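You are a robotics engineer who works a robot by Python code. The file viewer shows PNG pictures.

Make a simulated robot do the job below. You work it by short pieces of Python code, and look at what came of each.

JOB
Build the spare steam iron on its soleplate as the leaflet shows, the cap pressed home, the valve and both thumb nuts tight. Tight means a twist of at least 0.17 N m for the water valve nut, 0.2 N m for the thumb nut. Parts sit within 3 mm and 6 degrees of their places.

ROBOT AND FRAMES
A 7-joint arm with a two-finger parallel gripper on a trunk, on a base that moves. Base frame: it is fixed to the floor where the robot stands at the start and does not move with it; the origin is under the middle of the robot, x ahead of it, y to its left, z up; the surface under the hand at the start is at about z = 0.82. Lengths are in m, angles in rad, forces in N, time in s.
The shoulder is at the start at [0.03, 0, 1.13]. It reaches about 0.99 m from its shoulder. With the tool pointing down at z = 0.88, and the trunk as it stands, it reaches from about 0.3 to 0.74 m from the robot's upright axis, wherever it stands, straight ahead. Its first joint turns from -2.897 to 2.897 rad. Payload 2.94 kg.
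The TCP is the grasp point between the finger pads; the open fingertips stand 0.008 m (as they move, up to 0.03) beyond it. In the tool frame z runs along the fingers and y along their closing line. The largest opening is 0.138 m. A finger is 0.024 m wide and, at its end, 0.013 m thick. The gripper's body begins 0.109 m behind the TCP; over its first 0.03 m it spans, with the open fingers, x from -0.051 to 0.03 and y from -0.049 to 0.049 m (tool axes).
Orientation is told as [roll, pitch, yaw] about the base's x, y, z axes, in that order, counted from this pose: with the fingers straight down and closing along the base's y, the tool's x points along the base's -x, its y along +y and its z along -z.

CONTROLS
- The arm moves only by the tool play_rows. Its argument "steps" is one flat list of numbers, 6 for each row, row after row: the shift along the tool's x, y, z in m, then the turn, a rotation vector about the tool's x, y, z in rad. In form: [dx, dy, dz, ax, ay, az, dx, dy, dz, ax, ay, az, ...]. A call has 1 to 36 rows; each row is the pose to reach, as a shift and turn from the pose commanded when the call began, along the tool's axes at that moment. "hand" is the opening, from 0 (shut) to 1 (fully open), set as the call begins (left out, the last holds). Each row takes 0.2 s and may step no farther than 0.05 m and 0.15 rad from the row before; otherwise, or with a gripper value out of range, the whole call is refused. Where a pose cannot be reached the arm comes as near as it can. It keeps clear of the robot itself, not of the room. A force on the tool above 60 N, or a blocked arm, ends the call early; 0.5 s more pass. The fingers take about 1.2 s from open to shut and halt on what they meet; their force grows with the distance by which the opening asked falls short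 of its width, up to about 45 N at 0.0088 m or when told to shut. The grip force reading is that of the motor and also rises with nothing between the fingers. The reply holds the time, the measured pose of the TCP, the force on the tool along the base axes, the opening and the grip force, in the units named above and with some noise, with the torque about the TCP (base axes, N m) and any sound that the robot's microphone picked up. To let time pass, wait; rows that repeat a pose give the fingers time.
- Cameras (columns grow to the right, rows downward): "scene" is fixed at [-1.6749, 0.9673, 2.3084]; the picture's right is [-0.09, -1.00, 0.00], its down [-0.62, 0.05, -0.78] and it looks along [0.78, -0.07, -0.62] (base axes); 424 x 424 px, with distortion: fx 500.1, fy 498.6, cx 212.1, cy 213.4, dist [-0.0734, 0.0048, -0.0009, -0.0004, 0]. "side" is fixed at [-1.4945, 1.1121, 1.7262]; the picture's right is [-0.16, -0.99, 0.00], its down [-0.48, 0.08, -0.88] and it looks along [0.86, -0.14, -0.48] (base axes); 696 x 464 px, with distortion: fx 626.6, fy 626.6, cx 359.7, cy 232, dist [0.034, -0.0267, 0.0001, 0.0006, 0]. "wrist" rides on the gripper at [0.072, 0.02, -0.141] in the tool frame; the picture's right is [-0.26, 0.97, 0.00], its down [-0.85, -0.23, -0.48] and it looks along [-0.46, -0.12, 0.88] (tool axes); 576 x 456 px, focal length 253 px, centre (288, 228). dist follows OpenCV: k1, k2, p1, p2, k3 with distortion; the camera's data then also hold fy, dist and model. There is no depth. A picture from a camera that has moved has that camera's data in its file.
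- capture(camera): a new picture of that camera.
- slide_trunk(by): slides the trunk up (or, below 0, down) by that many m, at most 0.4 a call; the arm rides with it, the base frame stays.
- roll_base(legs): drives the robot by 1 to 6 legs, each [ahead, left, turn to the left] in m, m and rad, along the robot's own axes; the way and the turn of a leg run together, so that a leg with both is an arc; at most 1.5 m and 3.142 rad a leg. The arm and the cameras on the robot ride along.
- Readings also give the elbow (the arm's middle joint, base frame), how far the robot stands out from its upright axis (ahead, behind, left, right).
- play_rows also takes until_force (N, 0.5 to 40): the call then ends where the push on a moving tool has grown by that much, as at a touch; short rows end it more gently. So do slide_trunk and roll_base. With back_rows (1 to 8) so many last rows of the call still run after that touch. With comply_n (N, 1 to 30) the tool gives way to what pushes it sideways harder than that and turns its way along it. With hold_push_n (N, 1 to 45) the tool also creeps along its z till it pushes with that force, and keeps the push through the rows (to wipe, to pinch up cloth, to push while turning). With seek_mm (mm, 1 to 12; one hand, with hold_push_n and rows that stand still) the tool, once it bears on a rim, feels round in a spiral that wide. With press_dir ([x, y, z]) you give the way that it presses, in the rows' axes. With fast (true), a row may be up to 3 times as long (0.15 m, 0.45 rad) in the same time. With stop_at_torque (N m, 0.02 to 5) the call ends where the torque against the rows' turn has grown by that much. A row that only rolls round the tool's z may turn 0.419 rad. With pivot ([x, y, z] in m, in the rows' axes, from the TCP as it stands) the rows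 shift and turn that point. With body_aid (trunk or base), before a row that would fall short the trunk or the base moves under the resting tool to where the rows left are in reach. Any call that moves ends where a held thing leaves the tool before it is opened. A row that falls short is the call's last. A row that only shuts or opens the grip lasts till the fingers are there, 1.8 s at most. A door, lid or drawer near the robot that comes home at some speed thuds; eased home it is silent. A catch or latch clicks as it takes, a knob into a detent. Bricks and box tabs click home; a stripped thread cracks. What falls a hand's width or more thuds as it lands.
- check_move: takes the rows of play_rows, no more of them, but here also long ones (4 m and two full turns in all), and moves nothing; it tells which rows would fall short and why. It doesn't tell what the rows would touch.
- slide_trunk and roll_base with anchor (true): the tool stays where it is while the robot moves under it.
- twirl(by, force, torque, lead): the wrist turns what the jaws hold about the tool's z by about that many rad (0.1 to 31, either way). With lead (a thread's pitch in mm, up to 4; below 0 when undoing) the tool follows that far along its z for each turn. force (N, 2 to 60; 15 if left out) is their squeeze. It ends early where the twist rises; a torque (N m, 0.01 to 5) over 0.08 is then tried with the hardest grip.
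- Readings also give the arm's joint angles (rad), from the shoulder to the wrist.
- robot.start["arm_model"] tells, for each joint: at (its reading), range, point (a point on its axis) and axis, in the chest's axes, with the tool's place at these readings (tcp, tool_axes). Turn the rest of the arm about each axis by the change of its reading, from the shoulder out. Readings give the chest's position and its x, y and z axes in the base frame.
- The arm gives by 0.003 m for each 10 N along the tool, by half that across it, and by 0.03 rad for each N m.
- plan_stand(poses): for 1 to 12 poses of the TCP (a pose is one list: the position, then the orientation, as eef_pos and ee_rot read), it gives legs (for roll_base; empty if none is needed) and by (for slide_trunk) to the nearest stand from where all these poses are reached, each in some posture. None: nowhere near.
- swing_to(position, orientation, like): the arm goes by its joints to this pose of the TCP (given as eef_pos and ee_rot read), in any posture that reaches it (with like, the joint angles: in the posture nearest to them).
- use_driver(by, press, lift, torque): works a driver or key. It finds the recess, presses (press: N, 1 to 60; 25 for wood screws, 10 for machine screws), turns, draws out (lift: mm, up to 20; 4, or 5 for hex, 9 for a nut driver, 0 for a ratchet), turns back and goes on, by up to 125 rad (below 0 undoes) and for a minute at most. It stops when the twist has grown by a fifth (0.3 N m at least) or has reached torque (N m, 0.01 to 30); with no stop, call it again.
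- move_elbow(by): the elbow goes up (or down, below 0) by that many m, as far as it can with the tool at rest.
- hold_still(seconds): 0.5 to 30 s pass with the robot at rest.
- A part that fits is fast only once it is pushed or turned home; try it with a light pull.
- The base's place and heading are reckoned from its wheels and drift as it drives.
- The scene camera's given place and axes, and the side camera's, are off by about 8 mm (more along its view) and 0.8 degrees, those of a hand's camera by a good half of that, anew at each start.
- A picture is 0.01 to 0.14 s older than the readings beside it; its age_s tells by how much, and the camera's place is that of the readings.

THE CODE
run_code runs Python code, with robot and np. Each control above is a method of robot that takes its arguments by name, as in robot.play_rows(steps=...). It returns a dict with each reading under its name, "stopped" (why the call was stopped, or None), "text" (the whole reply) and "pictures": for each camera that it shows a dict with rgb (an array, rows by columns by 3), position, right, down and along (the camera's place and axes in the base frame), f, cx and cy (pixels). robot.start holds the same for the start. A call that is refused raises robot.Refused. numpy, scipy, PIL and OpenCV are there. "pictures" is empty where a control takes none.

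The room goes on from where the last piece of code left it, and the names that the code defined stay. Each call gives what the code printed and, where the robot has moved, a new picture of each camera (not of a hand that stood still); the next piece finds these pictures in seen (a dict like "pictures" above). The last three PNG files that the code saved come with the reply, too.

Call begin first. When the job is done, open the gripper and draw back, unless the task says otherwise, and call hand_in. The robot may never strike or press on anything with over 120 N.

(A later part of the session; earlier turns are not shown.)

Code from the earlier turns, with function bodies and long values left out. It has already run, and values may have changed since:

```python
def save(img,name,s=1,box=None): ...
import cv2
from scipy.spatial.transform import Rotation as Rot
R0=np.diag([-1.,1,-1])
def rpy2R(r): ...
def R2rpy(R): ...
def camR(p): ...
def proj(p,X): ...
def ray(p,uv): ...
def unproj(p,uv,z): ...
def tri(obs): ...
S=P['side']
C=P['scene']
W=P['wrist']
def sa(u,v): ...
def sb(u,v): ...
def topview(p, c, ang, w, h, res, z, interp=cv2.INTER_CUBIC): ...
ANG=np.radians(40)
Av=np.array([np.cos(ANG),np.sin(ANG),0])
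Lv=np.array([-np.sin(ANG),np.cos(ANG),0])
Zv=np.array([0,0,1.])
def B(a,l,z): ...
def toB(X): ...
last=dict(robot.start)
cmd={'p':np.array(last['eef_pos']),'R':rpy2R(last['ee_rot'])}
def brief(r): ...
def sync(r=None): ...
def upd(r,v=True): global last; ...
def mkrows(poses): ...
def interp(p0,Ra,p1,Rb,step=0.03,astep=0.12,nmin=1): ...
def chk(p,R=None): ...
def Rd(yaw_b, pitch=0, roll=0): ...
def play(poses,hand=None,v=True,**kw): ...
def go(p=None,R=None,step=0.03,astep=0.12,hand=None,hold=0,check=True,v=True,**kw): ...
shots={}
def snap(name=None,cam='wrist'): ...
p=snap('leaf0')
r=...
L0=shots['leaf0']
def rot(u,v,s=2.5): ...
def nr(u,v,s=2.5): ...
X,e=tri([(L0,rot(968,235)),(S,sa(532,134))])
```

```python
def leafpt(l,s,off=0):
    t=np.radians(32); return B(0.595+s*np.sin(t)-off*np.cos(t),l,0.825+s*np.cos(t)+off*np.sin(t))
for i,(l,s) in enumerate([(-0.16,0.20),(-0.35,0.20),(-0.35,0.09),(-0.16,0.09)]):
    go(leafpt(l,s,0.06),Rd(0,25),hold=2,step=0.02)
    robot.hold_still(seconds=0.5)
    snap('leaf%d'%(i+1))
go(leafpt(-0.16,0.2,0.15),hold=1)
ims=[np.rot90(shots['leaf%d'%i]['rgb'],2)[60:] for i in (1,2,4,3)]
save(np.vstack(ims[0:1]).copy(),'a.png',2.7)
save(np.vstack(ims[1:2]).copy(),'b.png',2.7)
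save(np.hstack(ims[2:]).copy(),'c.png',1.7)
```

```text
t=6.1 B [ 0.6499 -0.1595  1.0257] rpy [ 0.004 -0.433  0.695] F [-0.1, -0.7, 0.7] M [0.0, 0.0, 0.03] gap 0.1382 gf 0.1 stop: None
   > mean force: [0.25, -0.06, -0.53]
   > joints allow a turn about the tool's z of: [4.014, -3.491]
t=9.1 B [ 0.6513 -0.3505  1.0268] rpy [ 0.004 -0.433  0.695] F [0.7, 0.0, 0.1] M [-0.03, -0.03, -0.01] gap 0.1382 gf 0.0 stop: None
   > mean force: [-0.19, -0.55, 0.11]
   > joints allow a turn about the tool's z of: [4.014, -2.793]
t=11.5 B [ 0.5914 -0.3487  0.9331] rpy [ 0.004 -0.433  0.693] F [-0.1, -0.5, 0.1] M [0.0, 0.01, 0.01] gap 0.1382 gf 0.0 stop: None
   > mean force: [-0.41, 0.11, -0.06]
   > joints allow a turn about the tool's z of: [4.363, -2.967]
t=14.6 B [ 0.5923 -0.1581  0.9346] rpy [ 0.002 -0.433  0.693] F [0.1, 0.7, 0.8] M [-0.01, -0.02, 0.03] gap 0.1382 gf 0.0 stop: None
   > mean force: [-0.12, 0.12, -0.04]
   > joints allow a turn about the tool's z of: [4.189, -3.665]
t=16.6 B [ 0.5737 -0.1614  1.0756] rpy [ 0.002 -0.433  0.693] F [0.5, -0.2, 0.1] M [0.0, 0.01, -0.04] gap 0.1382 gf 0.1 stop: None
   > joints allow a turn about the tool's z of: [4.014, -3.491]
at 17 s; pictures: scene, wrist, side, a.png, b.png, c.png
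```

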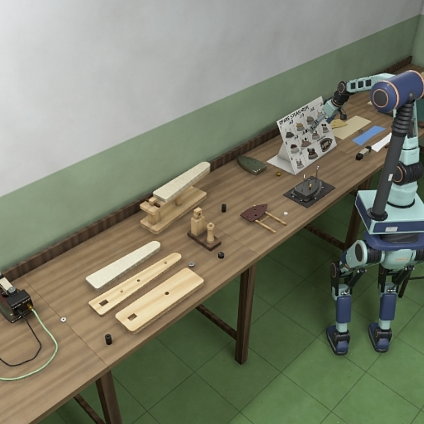

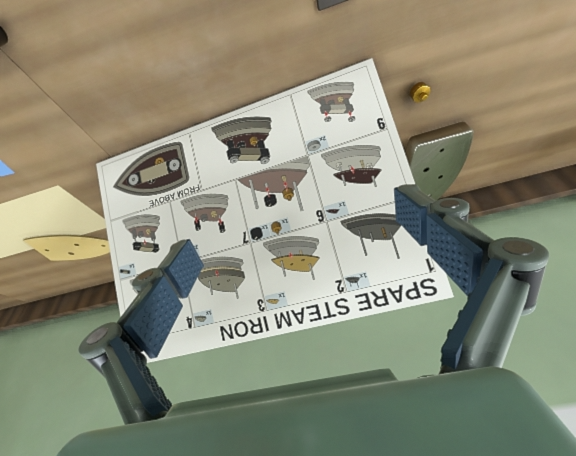

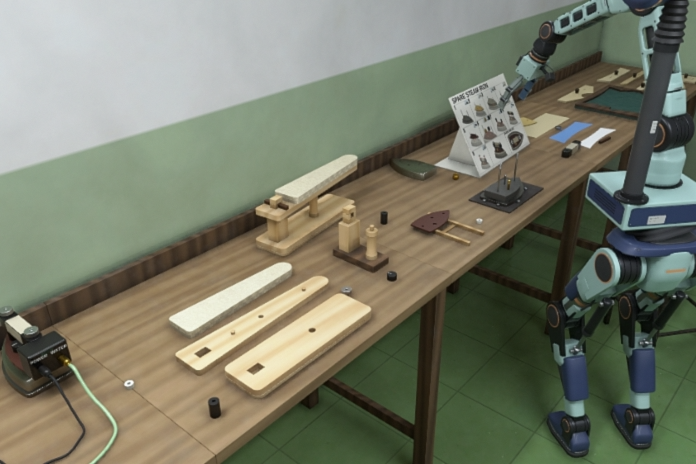

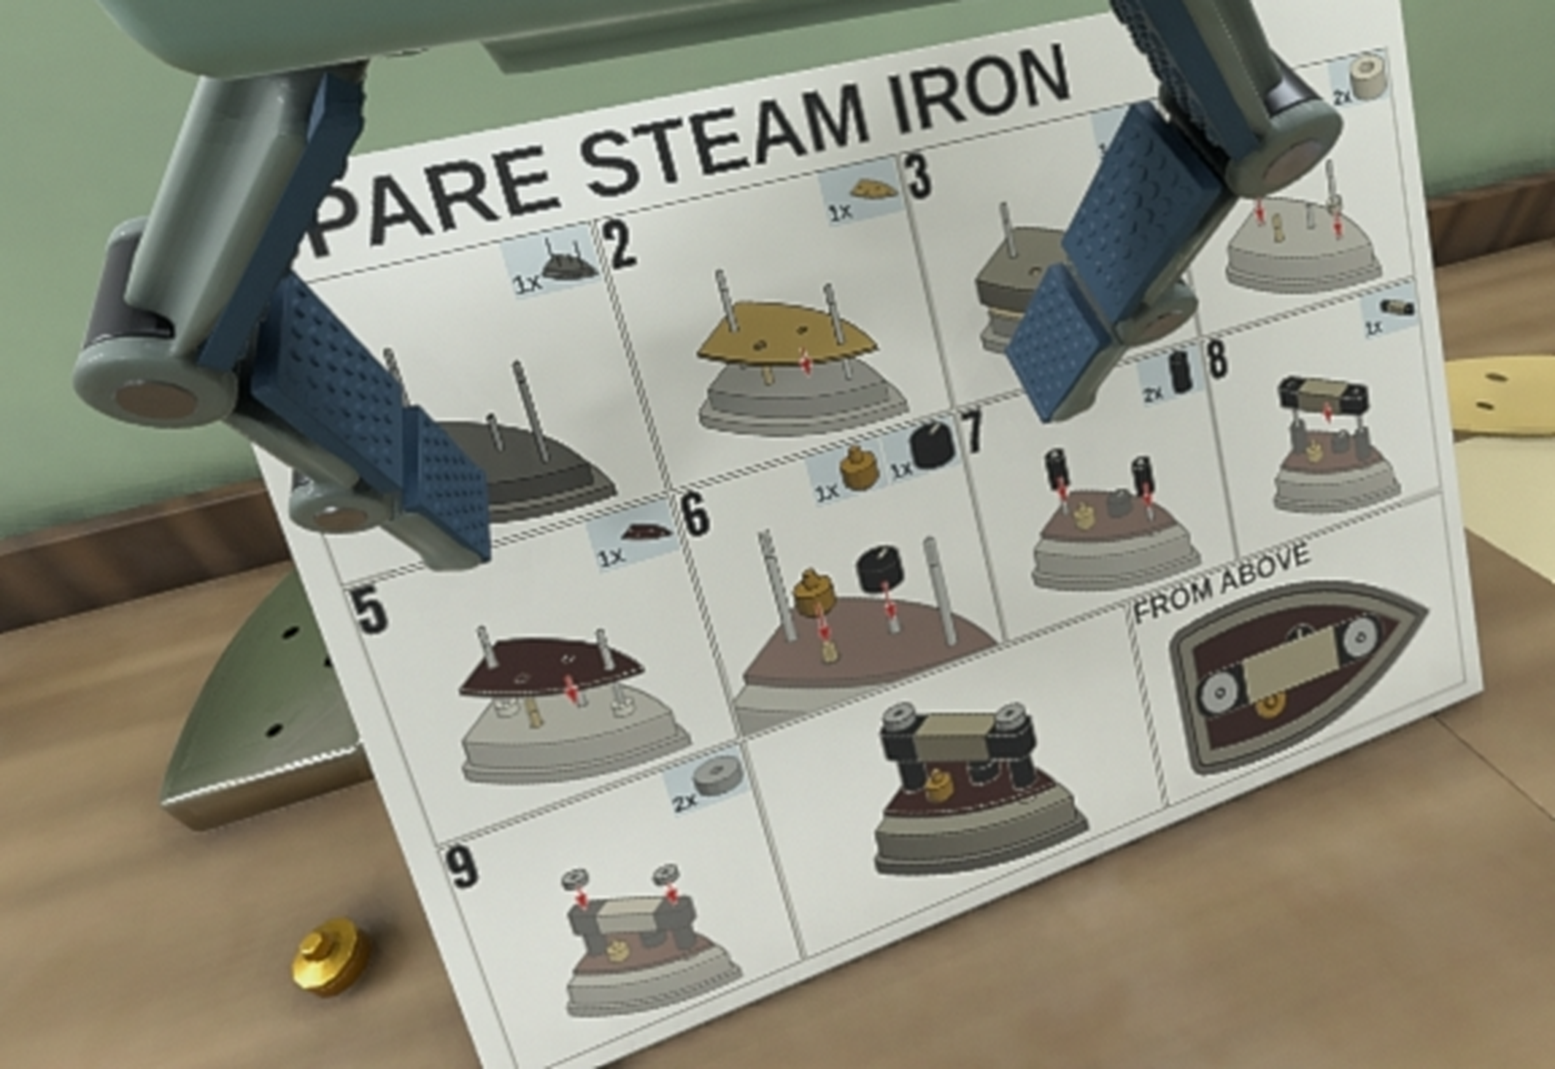

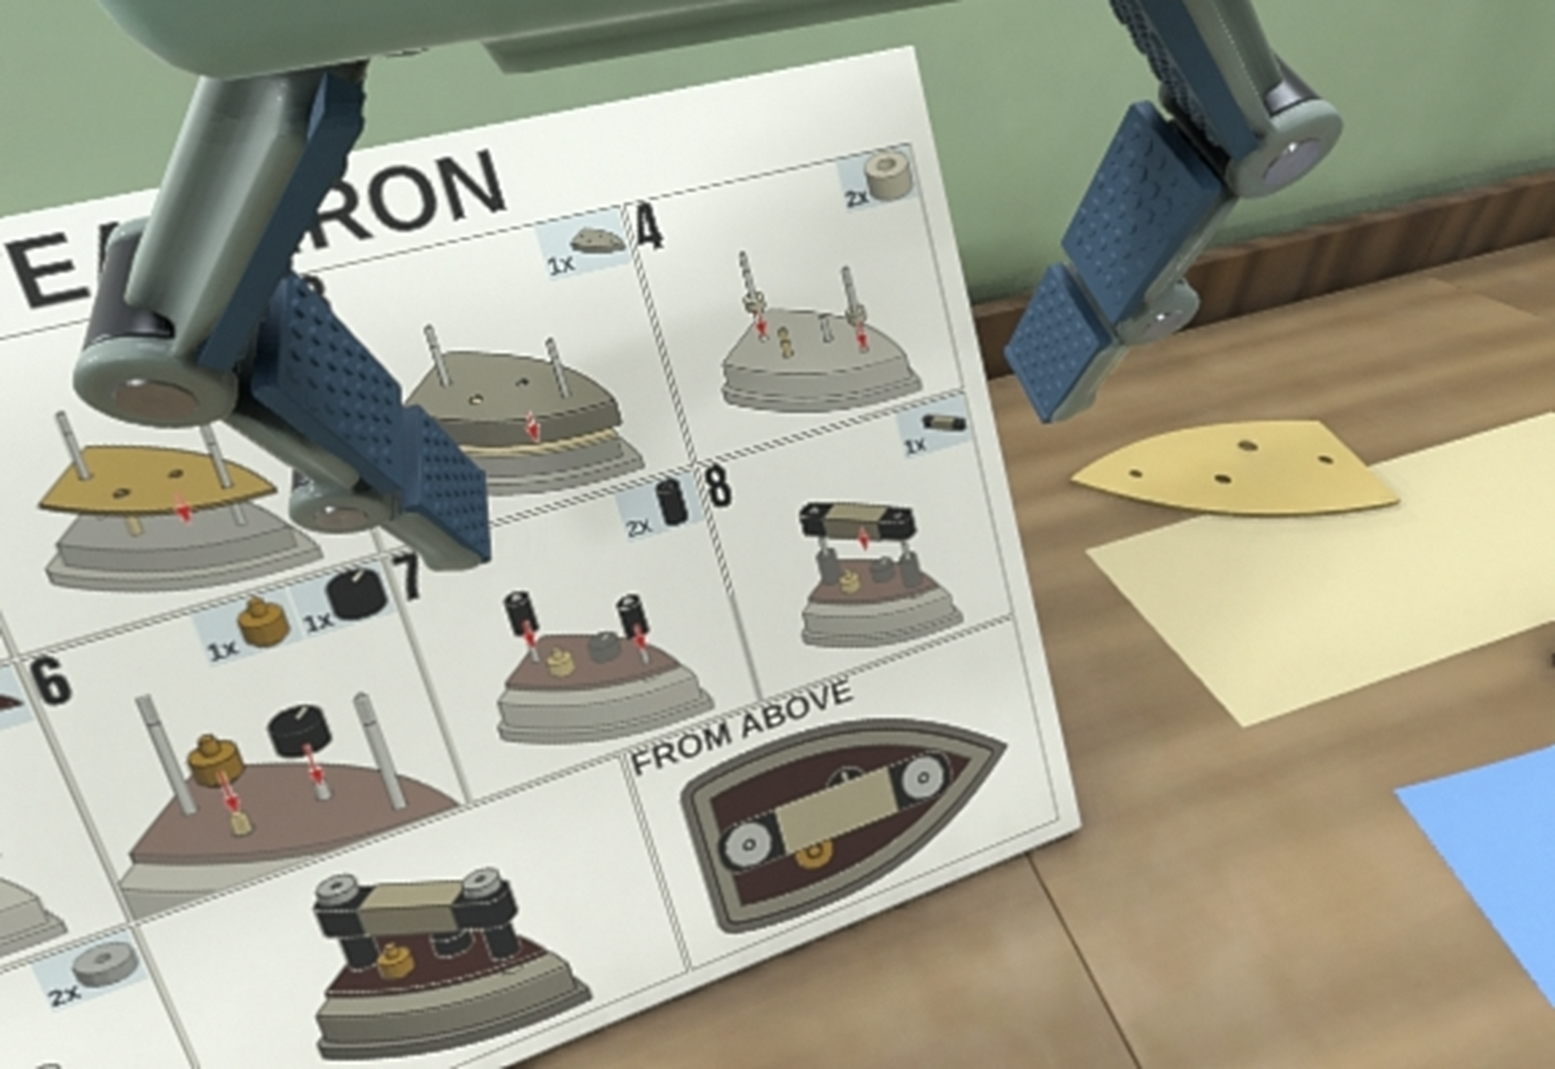

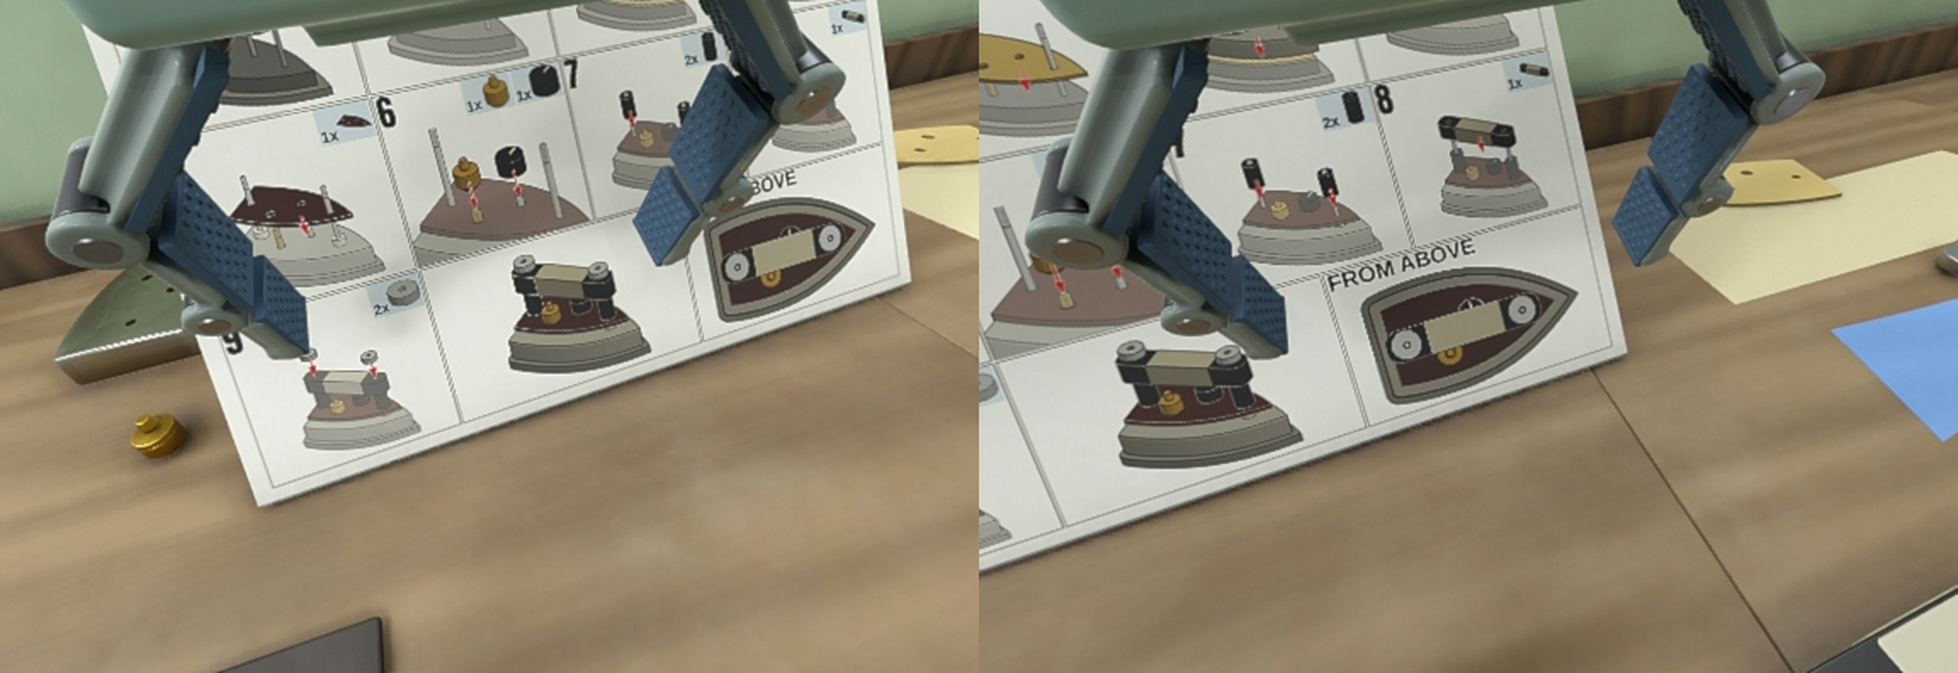

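```python
r=robot.capture(camera='wrist'); print(r.keys()); print(r['text'])
for i in range(5):
    p=snap(); print(p['position'],p['right'],p['down'],p['along'],p['age_s'])
for i in range(4):
    r=robot.hold_still(seconds=0.5); p=snap()
    R=rpy2R(r['ee_rot']); print(R.T@(p['position']-np.array(r['eef_pos'])), (camR(p)@R).ravel())
r=go(hold=2); print(r['pictures'].keys())
```

```text
dict_keys(['stopped', 'text', 'taken', 'pictures'])
taken
[0.434  0.1804 1.1733] [-0.4345  0.8938  0.111 ] [0.5867 0.1874 0.7878] [ 0.6834  0.4074 -0.6059] 0.047
[0.434  0.1804 1.1733] [-0.4345  0.8938  0.111 ] [0.5867 0.1874 0.7878] [ 0.6834  0.4074 -0.6059] 0.047
[0.434  0.1804 1.1733] [-0.4345  0.8938  0.111 ] [0.5867 0.1874 0.7878] [ 0.6834  0.4074 -0.6059] 0.047
[0.434  0.1804 1.1733] [-0.4345  0.8938  0.111 ] [0.5867 0.1874 0.7878] [ 0.6834  0.4074 -0.6059] 0.047
[0.434  0.1804 1.1733] [-0.4345  0.8938  0.111 ] [0.5867 0.1874 0.7878] [ 0.6834  0.4074 -0.6059] 0.047
[ 0.0728  0.0205 -0.1412] [-0.2614  0.9653  0.002  -0.8489 -0.2289 -0.4765 -0.4595 -0.1263  0.8792]
[ 0.0728  0.0205 -0.1412] [-0.2613  0.9652  0.0019 -0.8489 -0.2288 -0.4764 -0.4594 -0.1262  0.8793]
[ 0.0728  0.0205 -0.1412] [-0.2614  0.9653  0.0019 -0.8489 -0.2289 -0.4765 -0.4595 -0.1263  0.8792]
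[ 0.0728  0.0205 -0.1412] [-0.2614  0.9653  0.002  -0.8489 -0.2289 -0.4765 -0.4595 -0.1263  0.8792]
t=19.3 B [ 0.5736 -0.1613  1.0754] rpy [ 0.004 -0.433  0.693] F [-0.5, -0.7, -0.2] M [0.03, 0.0, -0.03] gap 0.1382 gf 0.1 stop: None
   > mean force: [-0.23, -0.05, 0.27]
   > joints allow a turn about the tool's z of: [4.014, -3.491]
dict_keys([])
at 19 s; pictures: scene, wrist, side
```

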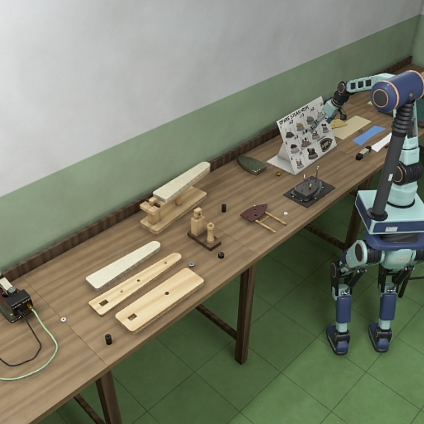

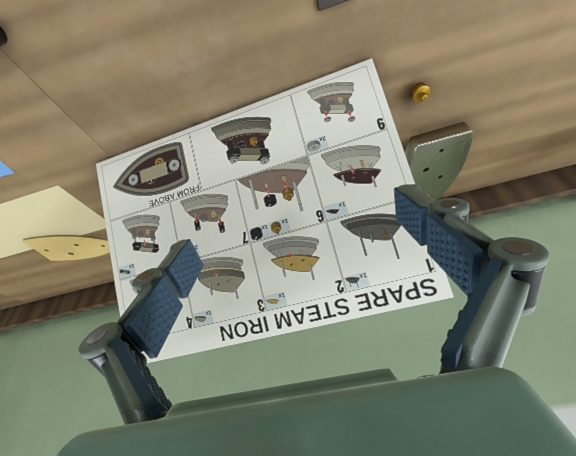

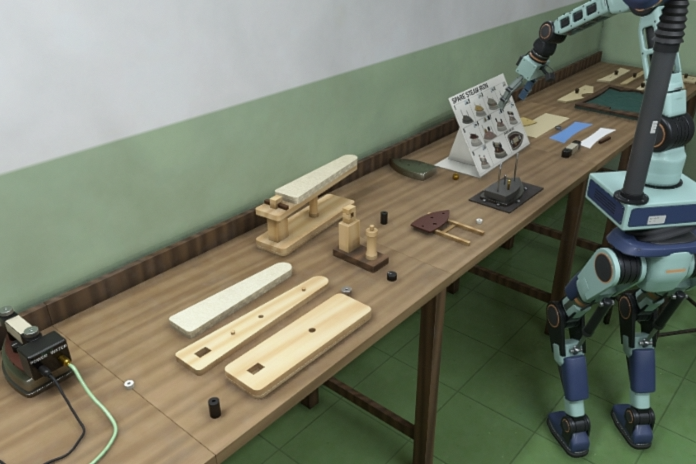

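```python
def snap(name=None,cam='wrist',settle=0.5):
    if settle: upd(robot.hold_still(seconds=settle),False)
    p=dict(robot.capture(camera=cam)['pictures'][cam])
    p['eef_pos']=np.array(last['eef_pos']);p['ee_rot']=np.array(last['ee_rot']);p['q']=np.array(last['joint angles']);p['gap']=last['finger_gap']
    p['cmd']=(cmd['p'].copy(),cmd['R'].copy())
    if name: shots[name]=p
    return p
views=[(0.58,-0.20,1.12,-45,15,0),(0.58,-0.22,1.13,-90,0,-10),(0.60,-0.22,1.15,-135,0,0),(0.55,-0.20,1.13,-20,5,0),(0.55,-0.25,1.10,0,40,0),(0.58,-0.25,1.12,45,15,0),(0.58,-0.22,1.13,90,0,10),(0.60,-0.20,1.16,135,0,0),(0.55,-0.1,1.12,60,10,-15),(0.52,-0.3,1.08,20,30,15)]
for i,(a,l,z,yw,pt,rl) in enumerate(views):
    try:
        go(B(a,l,z),Rd(yw,pt,rl),v=False); p=snap('cal%d'%i)
        R=rpy2R(p['ee_rot']); print(i,p['eef_pos']-cmd['p'],Rot.from_matrix(R@cmd['R'].T).as_rotvec(),R.T@(p['position']-p['eef_pos']),p['q'])
    except RuntimeError as e: print(i,e)
ims=[shots[k]['rgb'] for k in shots if k.startswith('cal')]
while len(ims)<12: ims.append(ims[0]*0)
save(np.vstack([np.hstack(ims[i:i+4]) for i in (0,4,8)]),'a.png',0.8)
```

```text
0 [-0.0003  0.0013  0.0025] [0.002  0.0006 0.0018] [ 0.0706  0.0184 -0.1395] [-0.618  0.426 -0.243  1.422 -0.021  1.072  0.501]
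1 [0.0006 0.0007 0.0004] [ 0.0003 -0.0004  0.0037] [ 0.073   0.0202 -0.1413] [-0.499  0.845 -0.332  0.693  0.173  1.789  1.148]
2 [-0.0002 -0.0003 -0.0007] [0.0022 0.0018 0.0001] [ 0.0721  0.0202 -0.1425] [-0.555  0.742 -0.445  0.836  0.297  1.616  1.885]
3 [-0.0001  0.0011 -0.0015] [-0.0024  0.0037 -0.0042] [ 0.0726  0.0196 -0.1423] [-0.428  0.447 -0.082  1.335  0.035  1.279  0.   ]
4 [-0.0011 -0.0023  0.0017] [0.0009 0.0061 0.0037] [ 0.0711  0.02   -0.1408] [ 0.026  0.218  0.161  1.939  0.731  0.499 -1.143]
5 [0.0008 0.0005 0.0024] [ 0.0065  0.0033 -0.0045] [ 0.0726  0.0196 -0.1404] [-0.133  0.599  0.101  1.145  0.204  1.328 -1.309]
6 [-0.0008 -0.0002  0.0003] [0.0028 0.0029 0.0001] [ 0.0731  0.0189 -0.1424] [-0.321  0.833  0.147  0.693 -0.155  1.789 -1.859]
7 [ 0.0012  0.0005 -0.0001] [ 0.0022  0.0018 -0.0013] [ 0.073   0.0195 -0.1415] [-0.253  0.712  0.319  0.838 -0.204  1.616 -2.567]
8 [0.001  0.0003 0.0015] [0.0011 0.002  0.001 ] [ 0.0735  0.0185 -0.1407] [-0.344  0.227  0.192  1.716  0.037  0.897 -1.218]
9 [-0.0014 -0.0017 -0.0014] [-0.0013  0.001  -0.0011] [ 0.0714  0.0188 -0.142 ] [ 0.126  0.569  0.065  1.412  0.579  1.244 -1.401]
at 46 s; pictures: scene, wrist, side, a.png
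```

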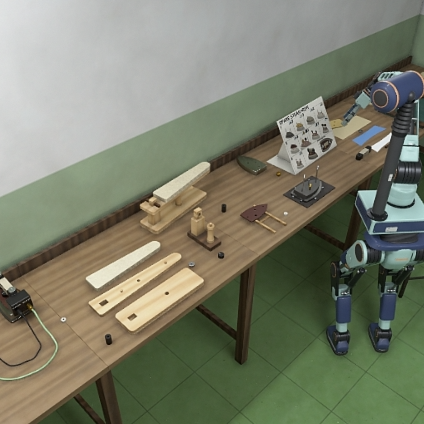

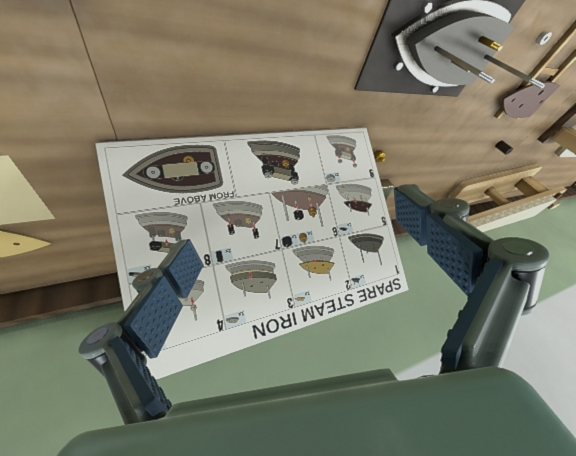

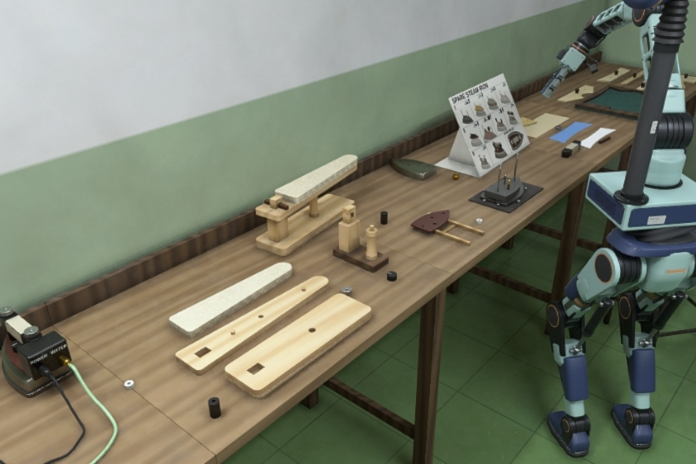

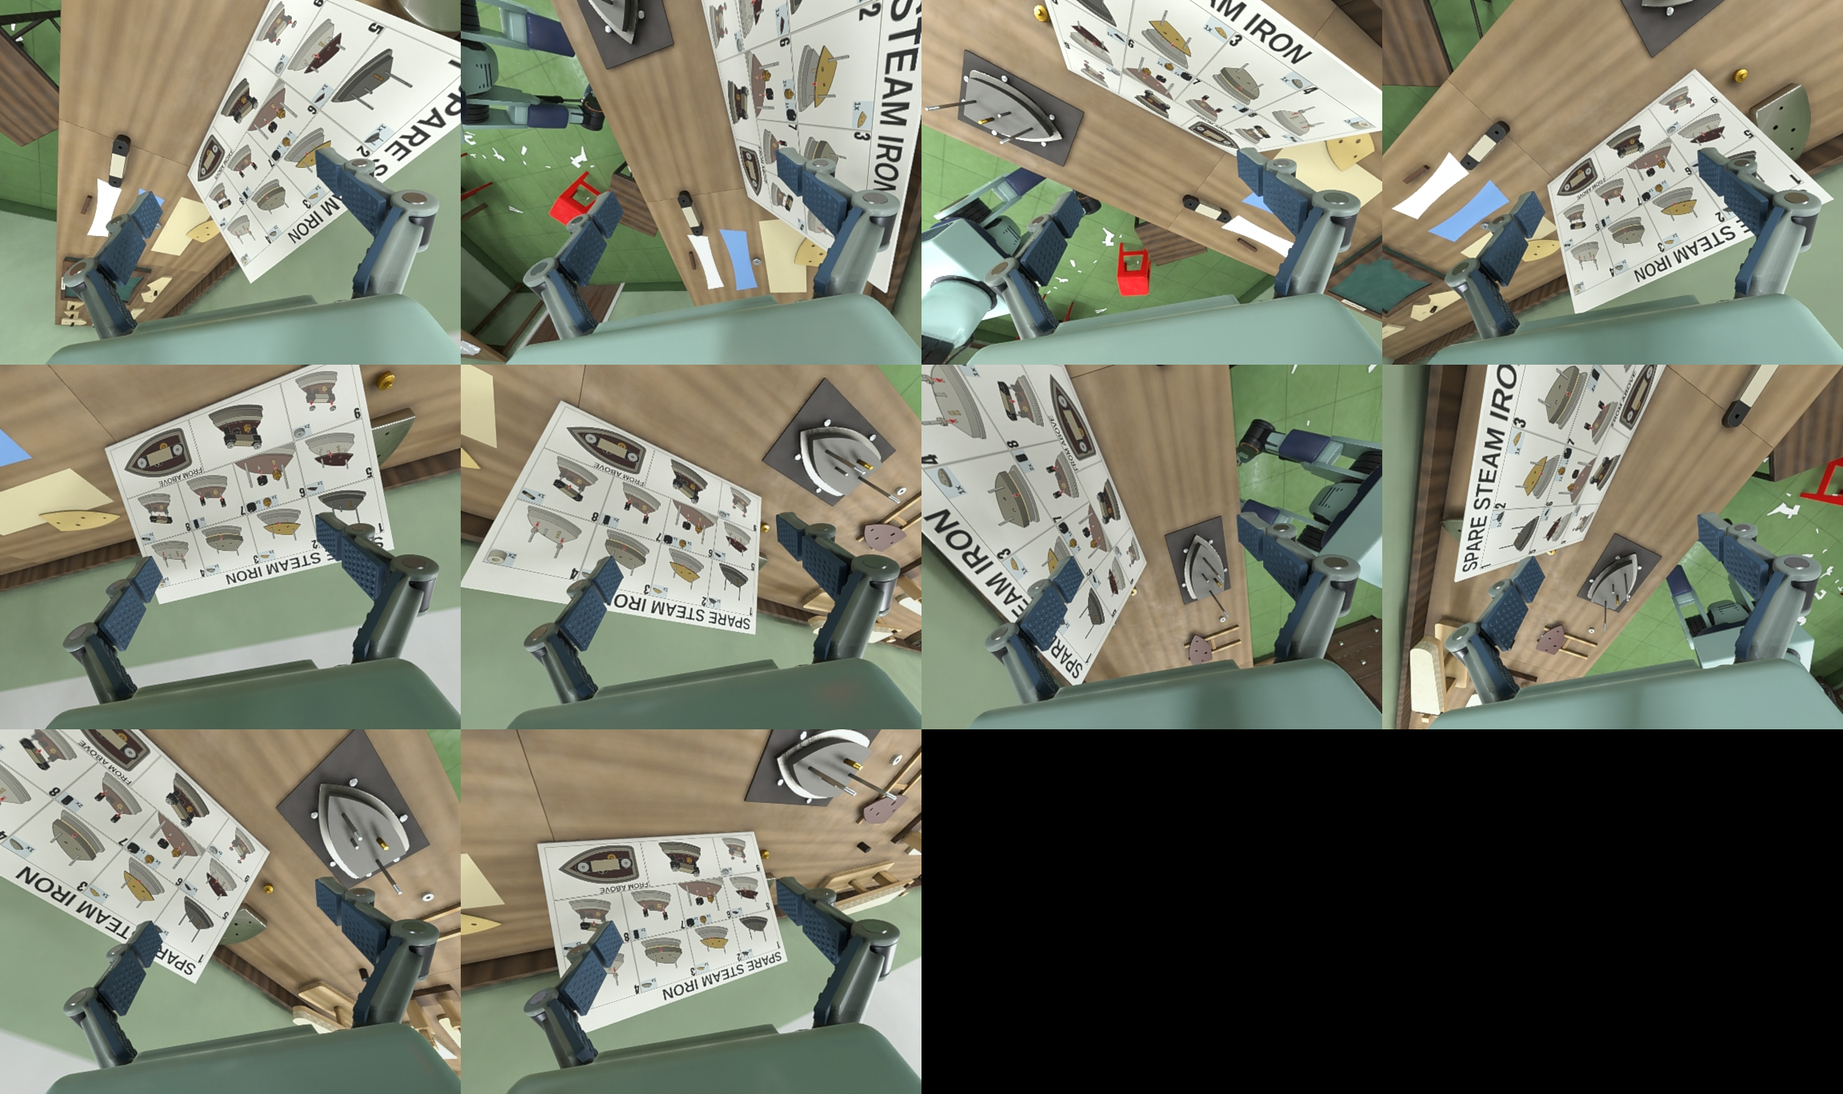

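```python
from scipy.optimize import least_squares
def planeview(p,O,U,V,w,h,res):
    nx,ny=int(round(w/res)),int(round(h/res))
    u,v=np.meshgrid(np.arange(nx)*res,np.arange(ny)*res)
    X=O+u[...,None]*U+v[...,None]*V
    uv=proj(p,X).astype(np.float32)
    return cv2.remap(p['rgb'],uv[...,0],uv[...,1],cv2.INTER_CUBIC),uv
# static gripper mask (open)
gm=np.zeros((456,576),np.uint8)
cv2.fillPoly(gm,[np.array([(50,456),(70,425),(112,412),(72,345),(130,275),(188,230),(212,265),(165,355),(178,395),(390,360),(435,365),(450,290),(390,225),(388,178),(470,192),(556,240),(550,310),(520,365),(576,410),(576,456)])],255)
t=np.radians(32); U=-Lv; V=-(np.sin(t)*Av+np.cos(t)*Zv); O=leafpt(-0.02,0.32)
res=0.0007
names=[k for k in shots if k.startswith(('leaf','cal'))]
sift=cv2.SIFT_create(3000,contrastThreshold=0.02)
rect={}
for k in names:
    im,uv=planeview(shots[k],O,U,V,0.46,0.34,res)
    m=(cv2.remap(255-gm,uv[...,0],uv[...,1],cv2.INTER_NEAREST)>0).astype(np.uint8)*255
    m=cv2.erode(m,np.ones((9,9)))
    g=cv2.cvtColor(im,cv2.COLOR_RGB2GRAY)
    rect[k]=dict(im=im,uv=uv,m=m,g=g,kp=sift.detectAndCompute(g,m))
ref='leaf0'; bf=cv2.BFMatcher()
for k in names:
    (k1,d1),(k2,d2)=rect[ref]['kp'],rect[k]['kp']
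    ms=[a for a,b in bf.knnMatch(d1,d2,k=2) if a.distance<0.8*b.distance]
    a=np.float32([k1[m.queryIdx].pt for m in ms]);b=np.float32([k2[m.trainIdx].pt for m in ms])
    ok=np.linalg.norm(a-b,axis=1)<50
    H,inl=cv2.findHomography(a[ok],b[ok],cv2.RANSAC,2.0); rect[k]['H']=H; print(k,inl.sum())
    rect[k]['w']=cv2.warpPerspective(rect[k]['g'],H,rect[k]['g'].shape[::-1],flags=cv2.INTER_CUBIC|cv2.WARP_INVERSE_MAP)
    rect[k]['wm']=cv2.warpPerspective(rect[k]['m'],H,rect[k]['g'].shape[::-1],flags=cv2.INTER_NEAREST|cv2.WARP_INVERSE_MAP)
num=sum(rect[k]['w'].astype(float)*(rect[k]['wm']>0) for k in names if k.startswith('leaf'));den=sum((rect[k]['wm']>0)*1. for k in names if k.startswith('leaf'))
avg=(num/np.maximum(den,1)).astype(np.uint8)
save(avg,'a.png',2)
```

```text
leaf0 2654
leaf1 398
leaf2 227
leaf3 104
leaf4 167
cal0 361
cal1 253
cal2 224
cal3 406
cal4 549
cal5 445
cal6 275
cal7 292
cal8 367
cal9 430
at 46 s; pictures: a.png
```

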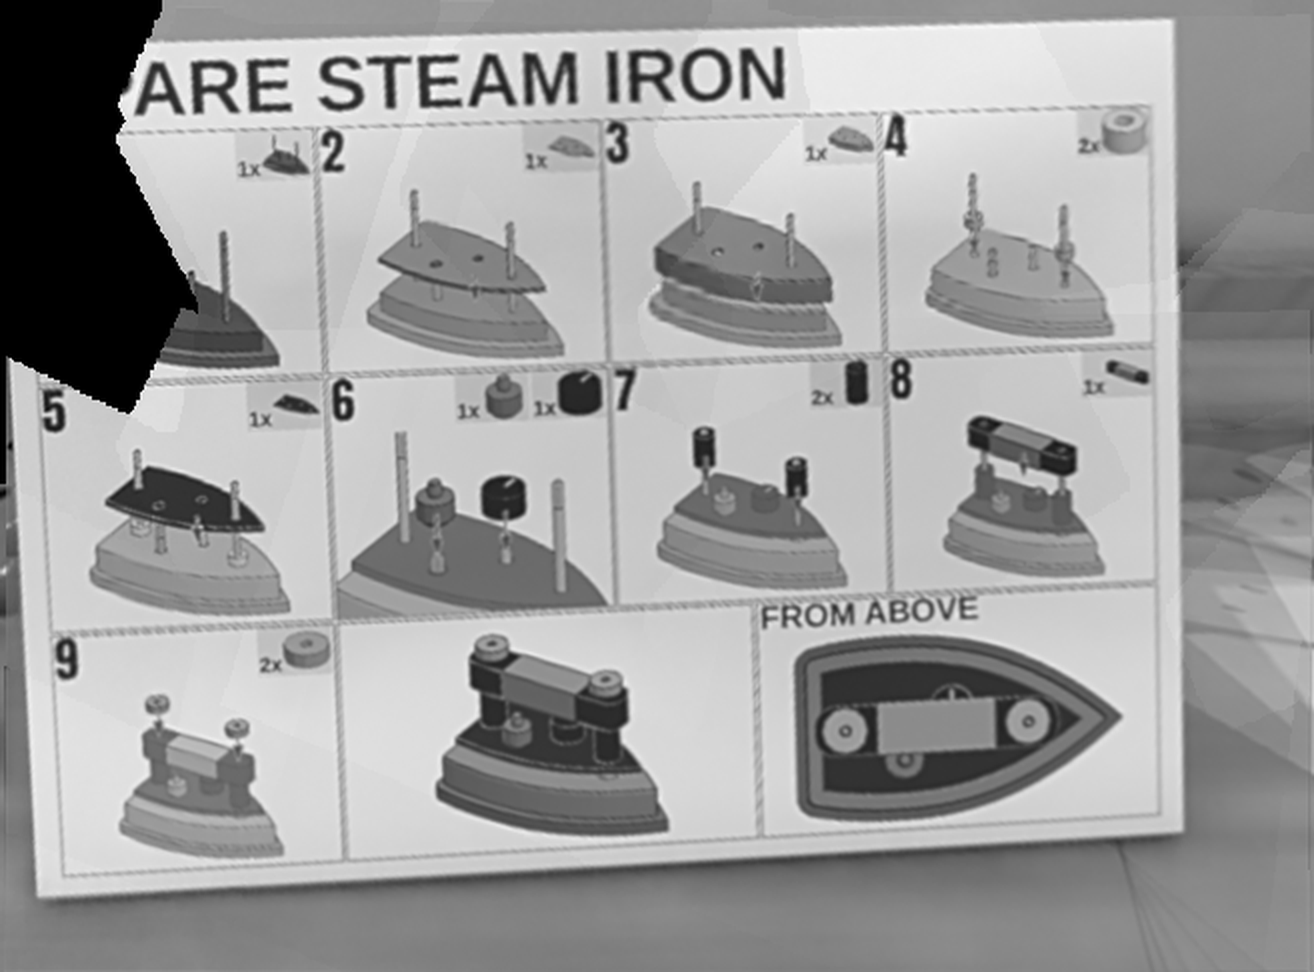

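```python
poly=np.zeros_like(avg); cv2.fillPoly(poly,[np.array([(30,210),(100,210),(100,40),(570,25),(578,400),(35,435)])],255)
pts=cv2.goodFeaturesToTrack(avg,150,0.03,14,mask=poly,blockSize=7).reshape(-1,2)
def hp(g): g=g.astype(np.float32); return np.clip(128+ (cv2.GaussianBlur(g,(0,0),1.0)-cv2.GaussianBlur(g,(0,0),8)),0,255).astype(np.uint8)
obs=[]
for j,k in enumerate(names):
    q,st,err=cv2.calcOpticalFlowPyrLK(hp(avg),hp(rect[k]['w']),pts,None,winSize=(25,25),maxLevel=0)
    wm=cv2.erode(rect[k]['wm'],np.ones((25,25)))
    for i,(a,b,s) in enumerate(zip(pts,q,st.ravel())):
        if s and wm[int(a[1]),int(a[0])] and np.linalg.norm(a-b)<2.5:
            c=cv2.perspectiveTransform(b.reshape(1,1,2).astype(float),rect[k]['H']).ravel()
            obs.append((j,i,*proj(shots[k],O+c[0]*res*U+c[1]*res*V)))
obs=np.array(obs);print(len(obs))
J=obs[:,0].astype(int);I=obs[:,1].astype(int);UV=obs[:,2:]
# nominal mount (mean)
Ms=[(rpy2R(shots[k]['ee_rot']).T@(shots[k]['position']-shots[k]['eef_pos']),rpy2R(shots[k]['ee_rot']).T@camR(shots[k]).T) for k in names]
tm=np.mean([m[0] for m in Ms],0);Rm=Rot.from_matrix([m[1] for m in Ms]).mean().as_matrix();print(tm,Rm)
def toolpose(p,src):
    if src=='cam':
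        R=Rot.from_matrix(camR(p).T).as_matrix()@Rm.T; return p['position']-R@tm,R
    if src=='eef': return p['eef_pos'],rpy2R(p['ee_rot'])
    return p['cmd']
def fit(src,use,freef=False):
    TP=[toolpose(shots[k],src) if k in use else (np.zeros(3),np.eye(3)) for k in names]
    tp=np.array([a for a,b in TP]);tR=np.array([b for a,b in TP])
    sel=np.isin(J,[names.index(k) for k in use])
    def resid(x):
        tc=tm+x[:3];Rc=Rm@Rot.from_rotvec(x[3:6]).as_matrix()
        uvp=pts*res+x[12:].reshape(-1,2); N=np.cross(U,V)
        X=O+uvp[:,:1]*U+uvp[:,1:]*V+(x[6]+x[7]*uvp[:,:1]+x[8]*uvp[:,1:])*N
        c=np.einsum('nij,ni->nj',tR[J[sel]],X[I[sel]]-tp[J[sel]])-tc; c=c@Rc
        f=252.8+x[9]*100
        e=np.stack([f*c[:,0]/c[:,2]+288+x[10]*100,f*c[:,1]/c[:,2]+228+x[11]*100],1)-UV[sel]
        return np.r_[e.ravel(),x[12:]*0.1,x[9]*(0 if freef else 1e4),(x[10:12]+0.005)*(0 if freef else 1e4)]
    s=least_squares(resid,np.zeros(12+2*len(pts)),loss='soft_l1',f_scale=0.5,max_nfev=30)
    e=s.fun[:2*sel.sum()].reshape(-1,2)
    print(src,'rms',np.sqrt((e**2).mean()),s.x[:12]); print([round(float(np.sqrt((e[J[sel]==names.index(k)]**2).mean())),2) for k in use])
    return s.x
cal=[k for k in names if k.startswith('cal')]
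xc=fit('cam',names); fit('cam',names,True); fit('cam',cal); fit('eef',cal); fit('cmd',cal);
```

```text
1657
Traceback (most recent call last):
  File "code11", line 16, in <module>
    Ms=[(rpy2R(shots[k]['ee_rot']).T@(shots[k]['position']-shots[k]['eef_pos']),rpy2R(shots[k]['ee_rot']).T@camR(shots[k]).T) for k in names]
               ~~~~~~~~^^^^^^^^^^
KeyError: 'ee_rot'
at 46 s; pictures: none, as the robot has not moved
```

```python
cal=[k for k in names if k.startswith('cal')]
Ms=[(rpy2R(shots[k]['ee_rot']).T@(shots[k]['position']-shots[k]['eef_pos']),rpy2R(shots[k]['ee_rot']).T@camR(shots[k]).T) for k in cal]
tm=np.mean([m[0] for m in Ms],0);Rm=Rot.from_matrix([m[1] for m in Ms]).mean().as_matrix();print(tm,Rm)
def toolpose(p,src='cam'):
    if src=='cam':
        R=Rot.from_matrix(camR(p).T).as_matrix()@Rm.T; return p['position']-R@tm,R
    if src=='eef': return p['eef_pos'],rpy2R(p['ee_rot'])
    return p['cmd']
def fit(src,use,freef=False):
    TP=[toolpose(shots[k],src) if k in use else (np.zeros(3),np.eye(3)) for k in names]
    tp=np.array([a for a,b in TP]);tR=np.array([b for a,b in TP])
    sel=np.isin(J,[names.index(k) for k in use])
    def resid(x):
        tc=tm+x[:3];Rc=Rm@Rot.from_rotvec(x[3:6]).as_matrix()
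        uvp=pts*res+x[12:].reshape(-1,2); N=np.cross(U,V)
        X=O+uvp[:,:1]*U+uvp[:,1:]*V+(x[6]+x[7]*uvp[:,:1]+x[8]*uvp[:,1:])*N
        c=np.einsum('nij,ni->nj',tR[J[sel]],X[I[sel]]-tp[J[sel]])-tc; c=c@Rc
        f=252.8+x[9]*100
        e=np.stack([f*c[:,0]/c[:,2]+288+x[10]*100,f*c[:,1]/c[:,2]+228+x[11]*100],1)-UV[sel]
        return np.r_[e.ravel(),x[12:]*0.1,x[9]*(0 if freef else 1e4),(x[10:12]+0.005)*(0 if freef else 1e4)]
    s=least_squares(resid,np.zeros(12+2*len(pts)),max_nfev=15)
    e=s.fun[:2*sel.sum()].reshape(-1,2)
    print(src,'rms',np.sqrt((e**2).mean()),s.x[:12]); print([round(float(np.sqrt((e[J[sel]==names.index(k)]**2).mean())),2) for k in use])
    return s.x
xc=fit('cam',names); fit('cam',names,True); fit('cam',cal); fit('eef',cal); fit('cmd',cal);
```

```text
[ 0.0723  0.0194 -0.1413] [[-0.2615 -0.8489 -0.4594]
 [ 0.9652 -0.2297 -0.125 ]
 [ 0.0006 -0.4761  0.8794]]
cam rms 0.44987410563373037 [ 0.0085 -0.0019 -0.0033  0.0017  0.008   0.0058 -0.0137  0.0527  0.0341 -0.     -0.005  -0.005 ]
[0.29, 0.55, 0.36, 0.61, 0.28, 0.58, 0.56, 0.19, 0.6, 0.42, 0.42, 0.4, 0.27, 0.63, 0.3]
cam rms 0.4440939927891333 [ 0.0083 -0.0021 -0.0032  0.0001  0.0072  0.0058 -0.0139  0.0526  0.0353 -0.0037 -0.0085  0.0003]
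[0.31, 0.52, 0.27, 0.61, 0.24, 0.58, 0.55, 0.19, 0.62, 0.38, 0.45, 0.4, 0.3, 0.62, 0.27]
cam rms 0.3989642487696689 [ 0.0084 -0.001  -0.002   0.0004  0.0044  0.0094 -0.0131  0.0485  0.0317 -0.     -0.005  -0.005 ]
[0.45, 0.49, 0.15, 0.68, 0.35, 0.44, 0.23, 0.32, 0.29, 0.31]
eef rms 0.47719124737538676 [ 0.0092 -0.0011 -0.0026  0.0005  0.0056  0.0102 -0.0119  0.0456  0.0337 -0.     -0.005  -0.005 ]
[0.48, 0.36, 0.42, 0.65, 0.29, 0.64, 0.59, 0.16, 0.36, 0.5]
cmd rms 0.6388573262923046 [ 0.0086 -0.0013 -0.0038  0.0017  0.0073  0.0047 -0.0141  0.0513  0.0331  0.     -0.005  -0.005 ]
[0.86, 0.39, 0.88, 0.32, 0.33, 0.78, 0.51, 0.71, 0.46, 0.72]
at 46 s; pictures: none, as the robot has not moved
```

```python
def fit2(src,use,sp=0.0007,sr=0.002):
    TP=[toolpose(shots[k],src) if k in use else (np.zeros(3),np.eye(3)) for k in names]
    tp0=np.array([a for a,b in TP]);tR0=np.array([b for a,b in TP])
    sel=np.isin(J,[names.index(k) for k in use]); n=len(names)
    def resid(x):
        d=x[9:9+6*n].reshape(n,6); y=x[9+6*n:]
        tp=tp0+d[:,:3]; tR=Rot.from_rotvec(d[:,3:]).as_matrix()@tR0
        tc=tm+x[:3];Rc=Rm@Rot.from_rotvec(x[3:6]).as_matrix()
        uvp=pts*res+y.reshape(-1,2); N=np.cross(U,V)
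        X=O+uvp[:,:1]*U+uvp[:,1:]*V+(x[6]+x[7]*uvp[:,:1]+x[8]*uvp[:,1:])*N
        c=np.einsum('nij,ni->nj',tR[J[sel]],X[I[sel]]-tp[J[sel]])-tc; c=c@Rc
        e=np.stack([252.8*c[:,0]/c[:,2]+287.5,252.8*c[:,1]/c[:,2]+227.5],1)-UV[sel]
        return np.r_[e.ravel()/0.15,y*0.1,d[:,:3].ravel()/sp,d[:,3:].ravel()/sr]
    s=least_squares(resid,np.zeros(9+6*n+2*len(pts)),max_nfev=15)
    e=s.fun[:2*sel.sum()]*0.15
    cov=np.linalg.inv(s.jac.T@s.jac)
    print(src,'rms',np.sqrt((e**2).mean()),s.x[:9],np.sqrt(np.diag(cov))[:6])
    d=s.x[9:9+6*n].reshape(n,6)
    for k in use:
        i=names.index(k); ex=''
        if 'eef_pos' in shots[k]: ex=((shots[k]['eef_pos']-tp0[i])*1000).round(1),((shots[k]['cmd'][0]-tp0[i])*1000).round(1)
        print(k,(d[i]*1000).round(1),ex)
    return s.x
xc=fit2('cam',names)
```

```text
cam rms 0.05420556482466268 [ 0.0082 -0.0014 -0.0029  0.0024  0.0069  0.0041 -0.0134  0.0522  0.034 ] [0.0003 0.0003 0.0009 0.0006 0.0012 0.0014]
leaf0 [ 0.7 -0.2  0.7  0.4  1.5  1.4] 
leaf1 [ 0.1 -0.6  0.1 -1.6 -1.4  0.2] 
leaf2 [ 0.5  0.   0.  -0.2  0.3 -0.1] 
leaf3 [-0.   0.6 -0.2  0.2  1.   0.2] 
leaf4 [-0.1 -0.2  0.3 -0.  -0.4 -0.9] 
cal0 [-1.3  0.7  0.7  0.4 -0.8 -0.8] (array([-1.8,  0.9,  1.6]), array([-1.6, -0.4, -0.9]))
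cal1 [-0.4 -0.4  0.   0.3  1.4 -1.1] (array([-0.4, -0.7, -0.1]), array([-1. , -1.4, -0.5]))
cal2 [-0.4  0.1 -0.  -0.4 -1.3  0.7] (array([-0.8,  0.4, -1.2]), array([-0.6,  0.7, -0.5]))
cal3 [ 1.4  0.1  0.4 -0.3 -0.5 -0.8] (array([ 0.5, -0.3, -1. ]), array([ 0.6, -1.3,  0.5]))
cal4 [-0.1  0.9 -1.  -0.  -0.5 -0.3] (array([-0.8, -0.9, -0.3]), array([ 0.3,  1.5, -2. ]))
cal5 [ 1.   0.1 -0.4  0.1  0.2  0.2] (array([0.4, 0.2, 1.2]), array([-0.4, -0.3, -1.2]))
cal6 [ 0.2 -0.7  0.2  0.9 -0.3 -0.3] (array([-1.1,  0.3, -0.8]), array([-0.3,  0.5, -1.1]))
cal7 [-0.  -0.4 -0.1 -0.1  0.6 -0.2] (array([-0.8,  0.3, -0. ]), array([-2. , -0.3,  0.1]))
cal8 [-1.   0.3 -0.3 -1.2  0.5  0.8] (array([-1.2,  0.8,  0.5]), array([-2.2,  0.5, -1. ]))
cal9 [-0.5 -0.3 -0.4  0.6 -0.6  0.1] (array([-0.9, -0.3, -1.1]), array([0.4, 1.4, 0.3]))
at 46 s; pictures: none, as the robot has not moved
```

```python
tc=tm+xc[:3]; Rc=Rm@Rot.from_rotvec(xc[3:6]).as_matrix()
def calib(p):
    if p.get('cal'): return p
    q=dict(p); tp,tR=toolpose(p); q['tp'],q['tR']=tp,tR
    q['position']=tp+tR@tc; M=(tR@Rc).T; q['right'],q['down'],q['along']=M; q['cx'],q['cy']=287.5,227.5; q['cal']=True
    return q
for k in shots: shots[k]=calib(shots[k])
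_snap=snap
def snap(name=None,settle=0.5):
    p=calib(_snap(None,'wrist',settle))
    if name: shots[name]=p
    return p
TC=dict(position=tc,right=Rc[:,0],down=Rc[:,1],along=Rc[:,2],f=252.8,cx=287.5,cy=227.5) # camera in the tool frame
print(tc,Rc)
go(B(0.45,-0.1,1.10),Rd(0),v=False)
for i,(a,l,z,yw,pt) in enumerate([(0.45,0.05,1.03,0,0),(0.45,0.05,1.03,90,0),(0.45,0.05,1.03,150,0),(0.45,0.05,1.03,-90,0),(0.40,0.05,1.02,0,25)]):
    if i==3: go(R=Rd(30),v=False)
    go(B(a,l,z),Rd(yw,pt),v=False); snap('sole%d'%i)
ims=[shots['sole%d'%i]['rgb'][:380] for i in range(5)]
save(np.vstack([np.hstack(ims[:2]),np.hstack(ims[2:4])]),'a.png',1.6); save(ims[4],'b.png',2.5)
```

```text
[ 0.0805  0.018  -0.1443] [[-0.2618 -0.8489 -0.4592]
 [ 0.9651 -0.234  -0.1178]
 [-0.0075 -0.474   0.8805]]
at 70 s; pictures: scene, wrist, side, a.png, b.png
```

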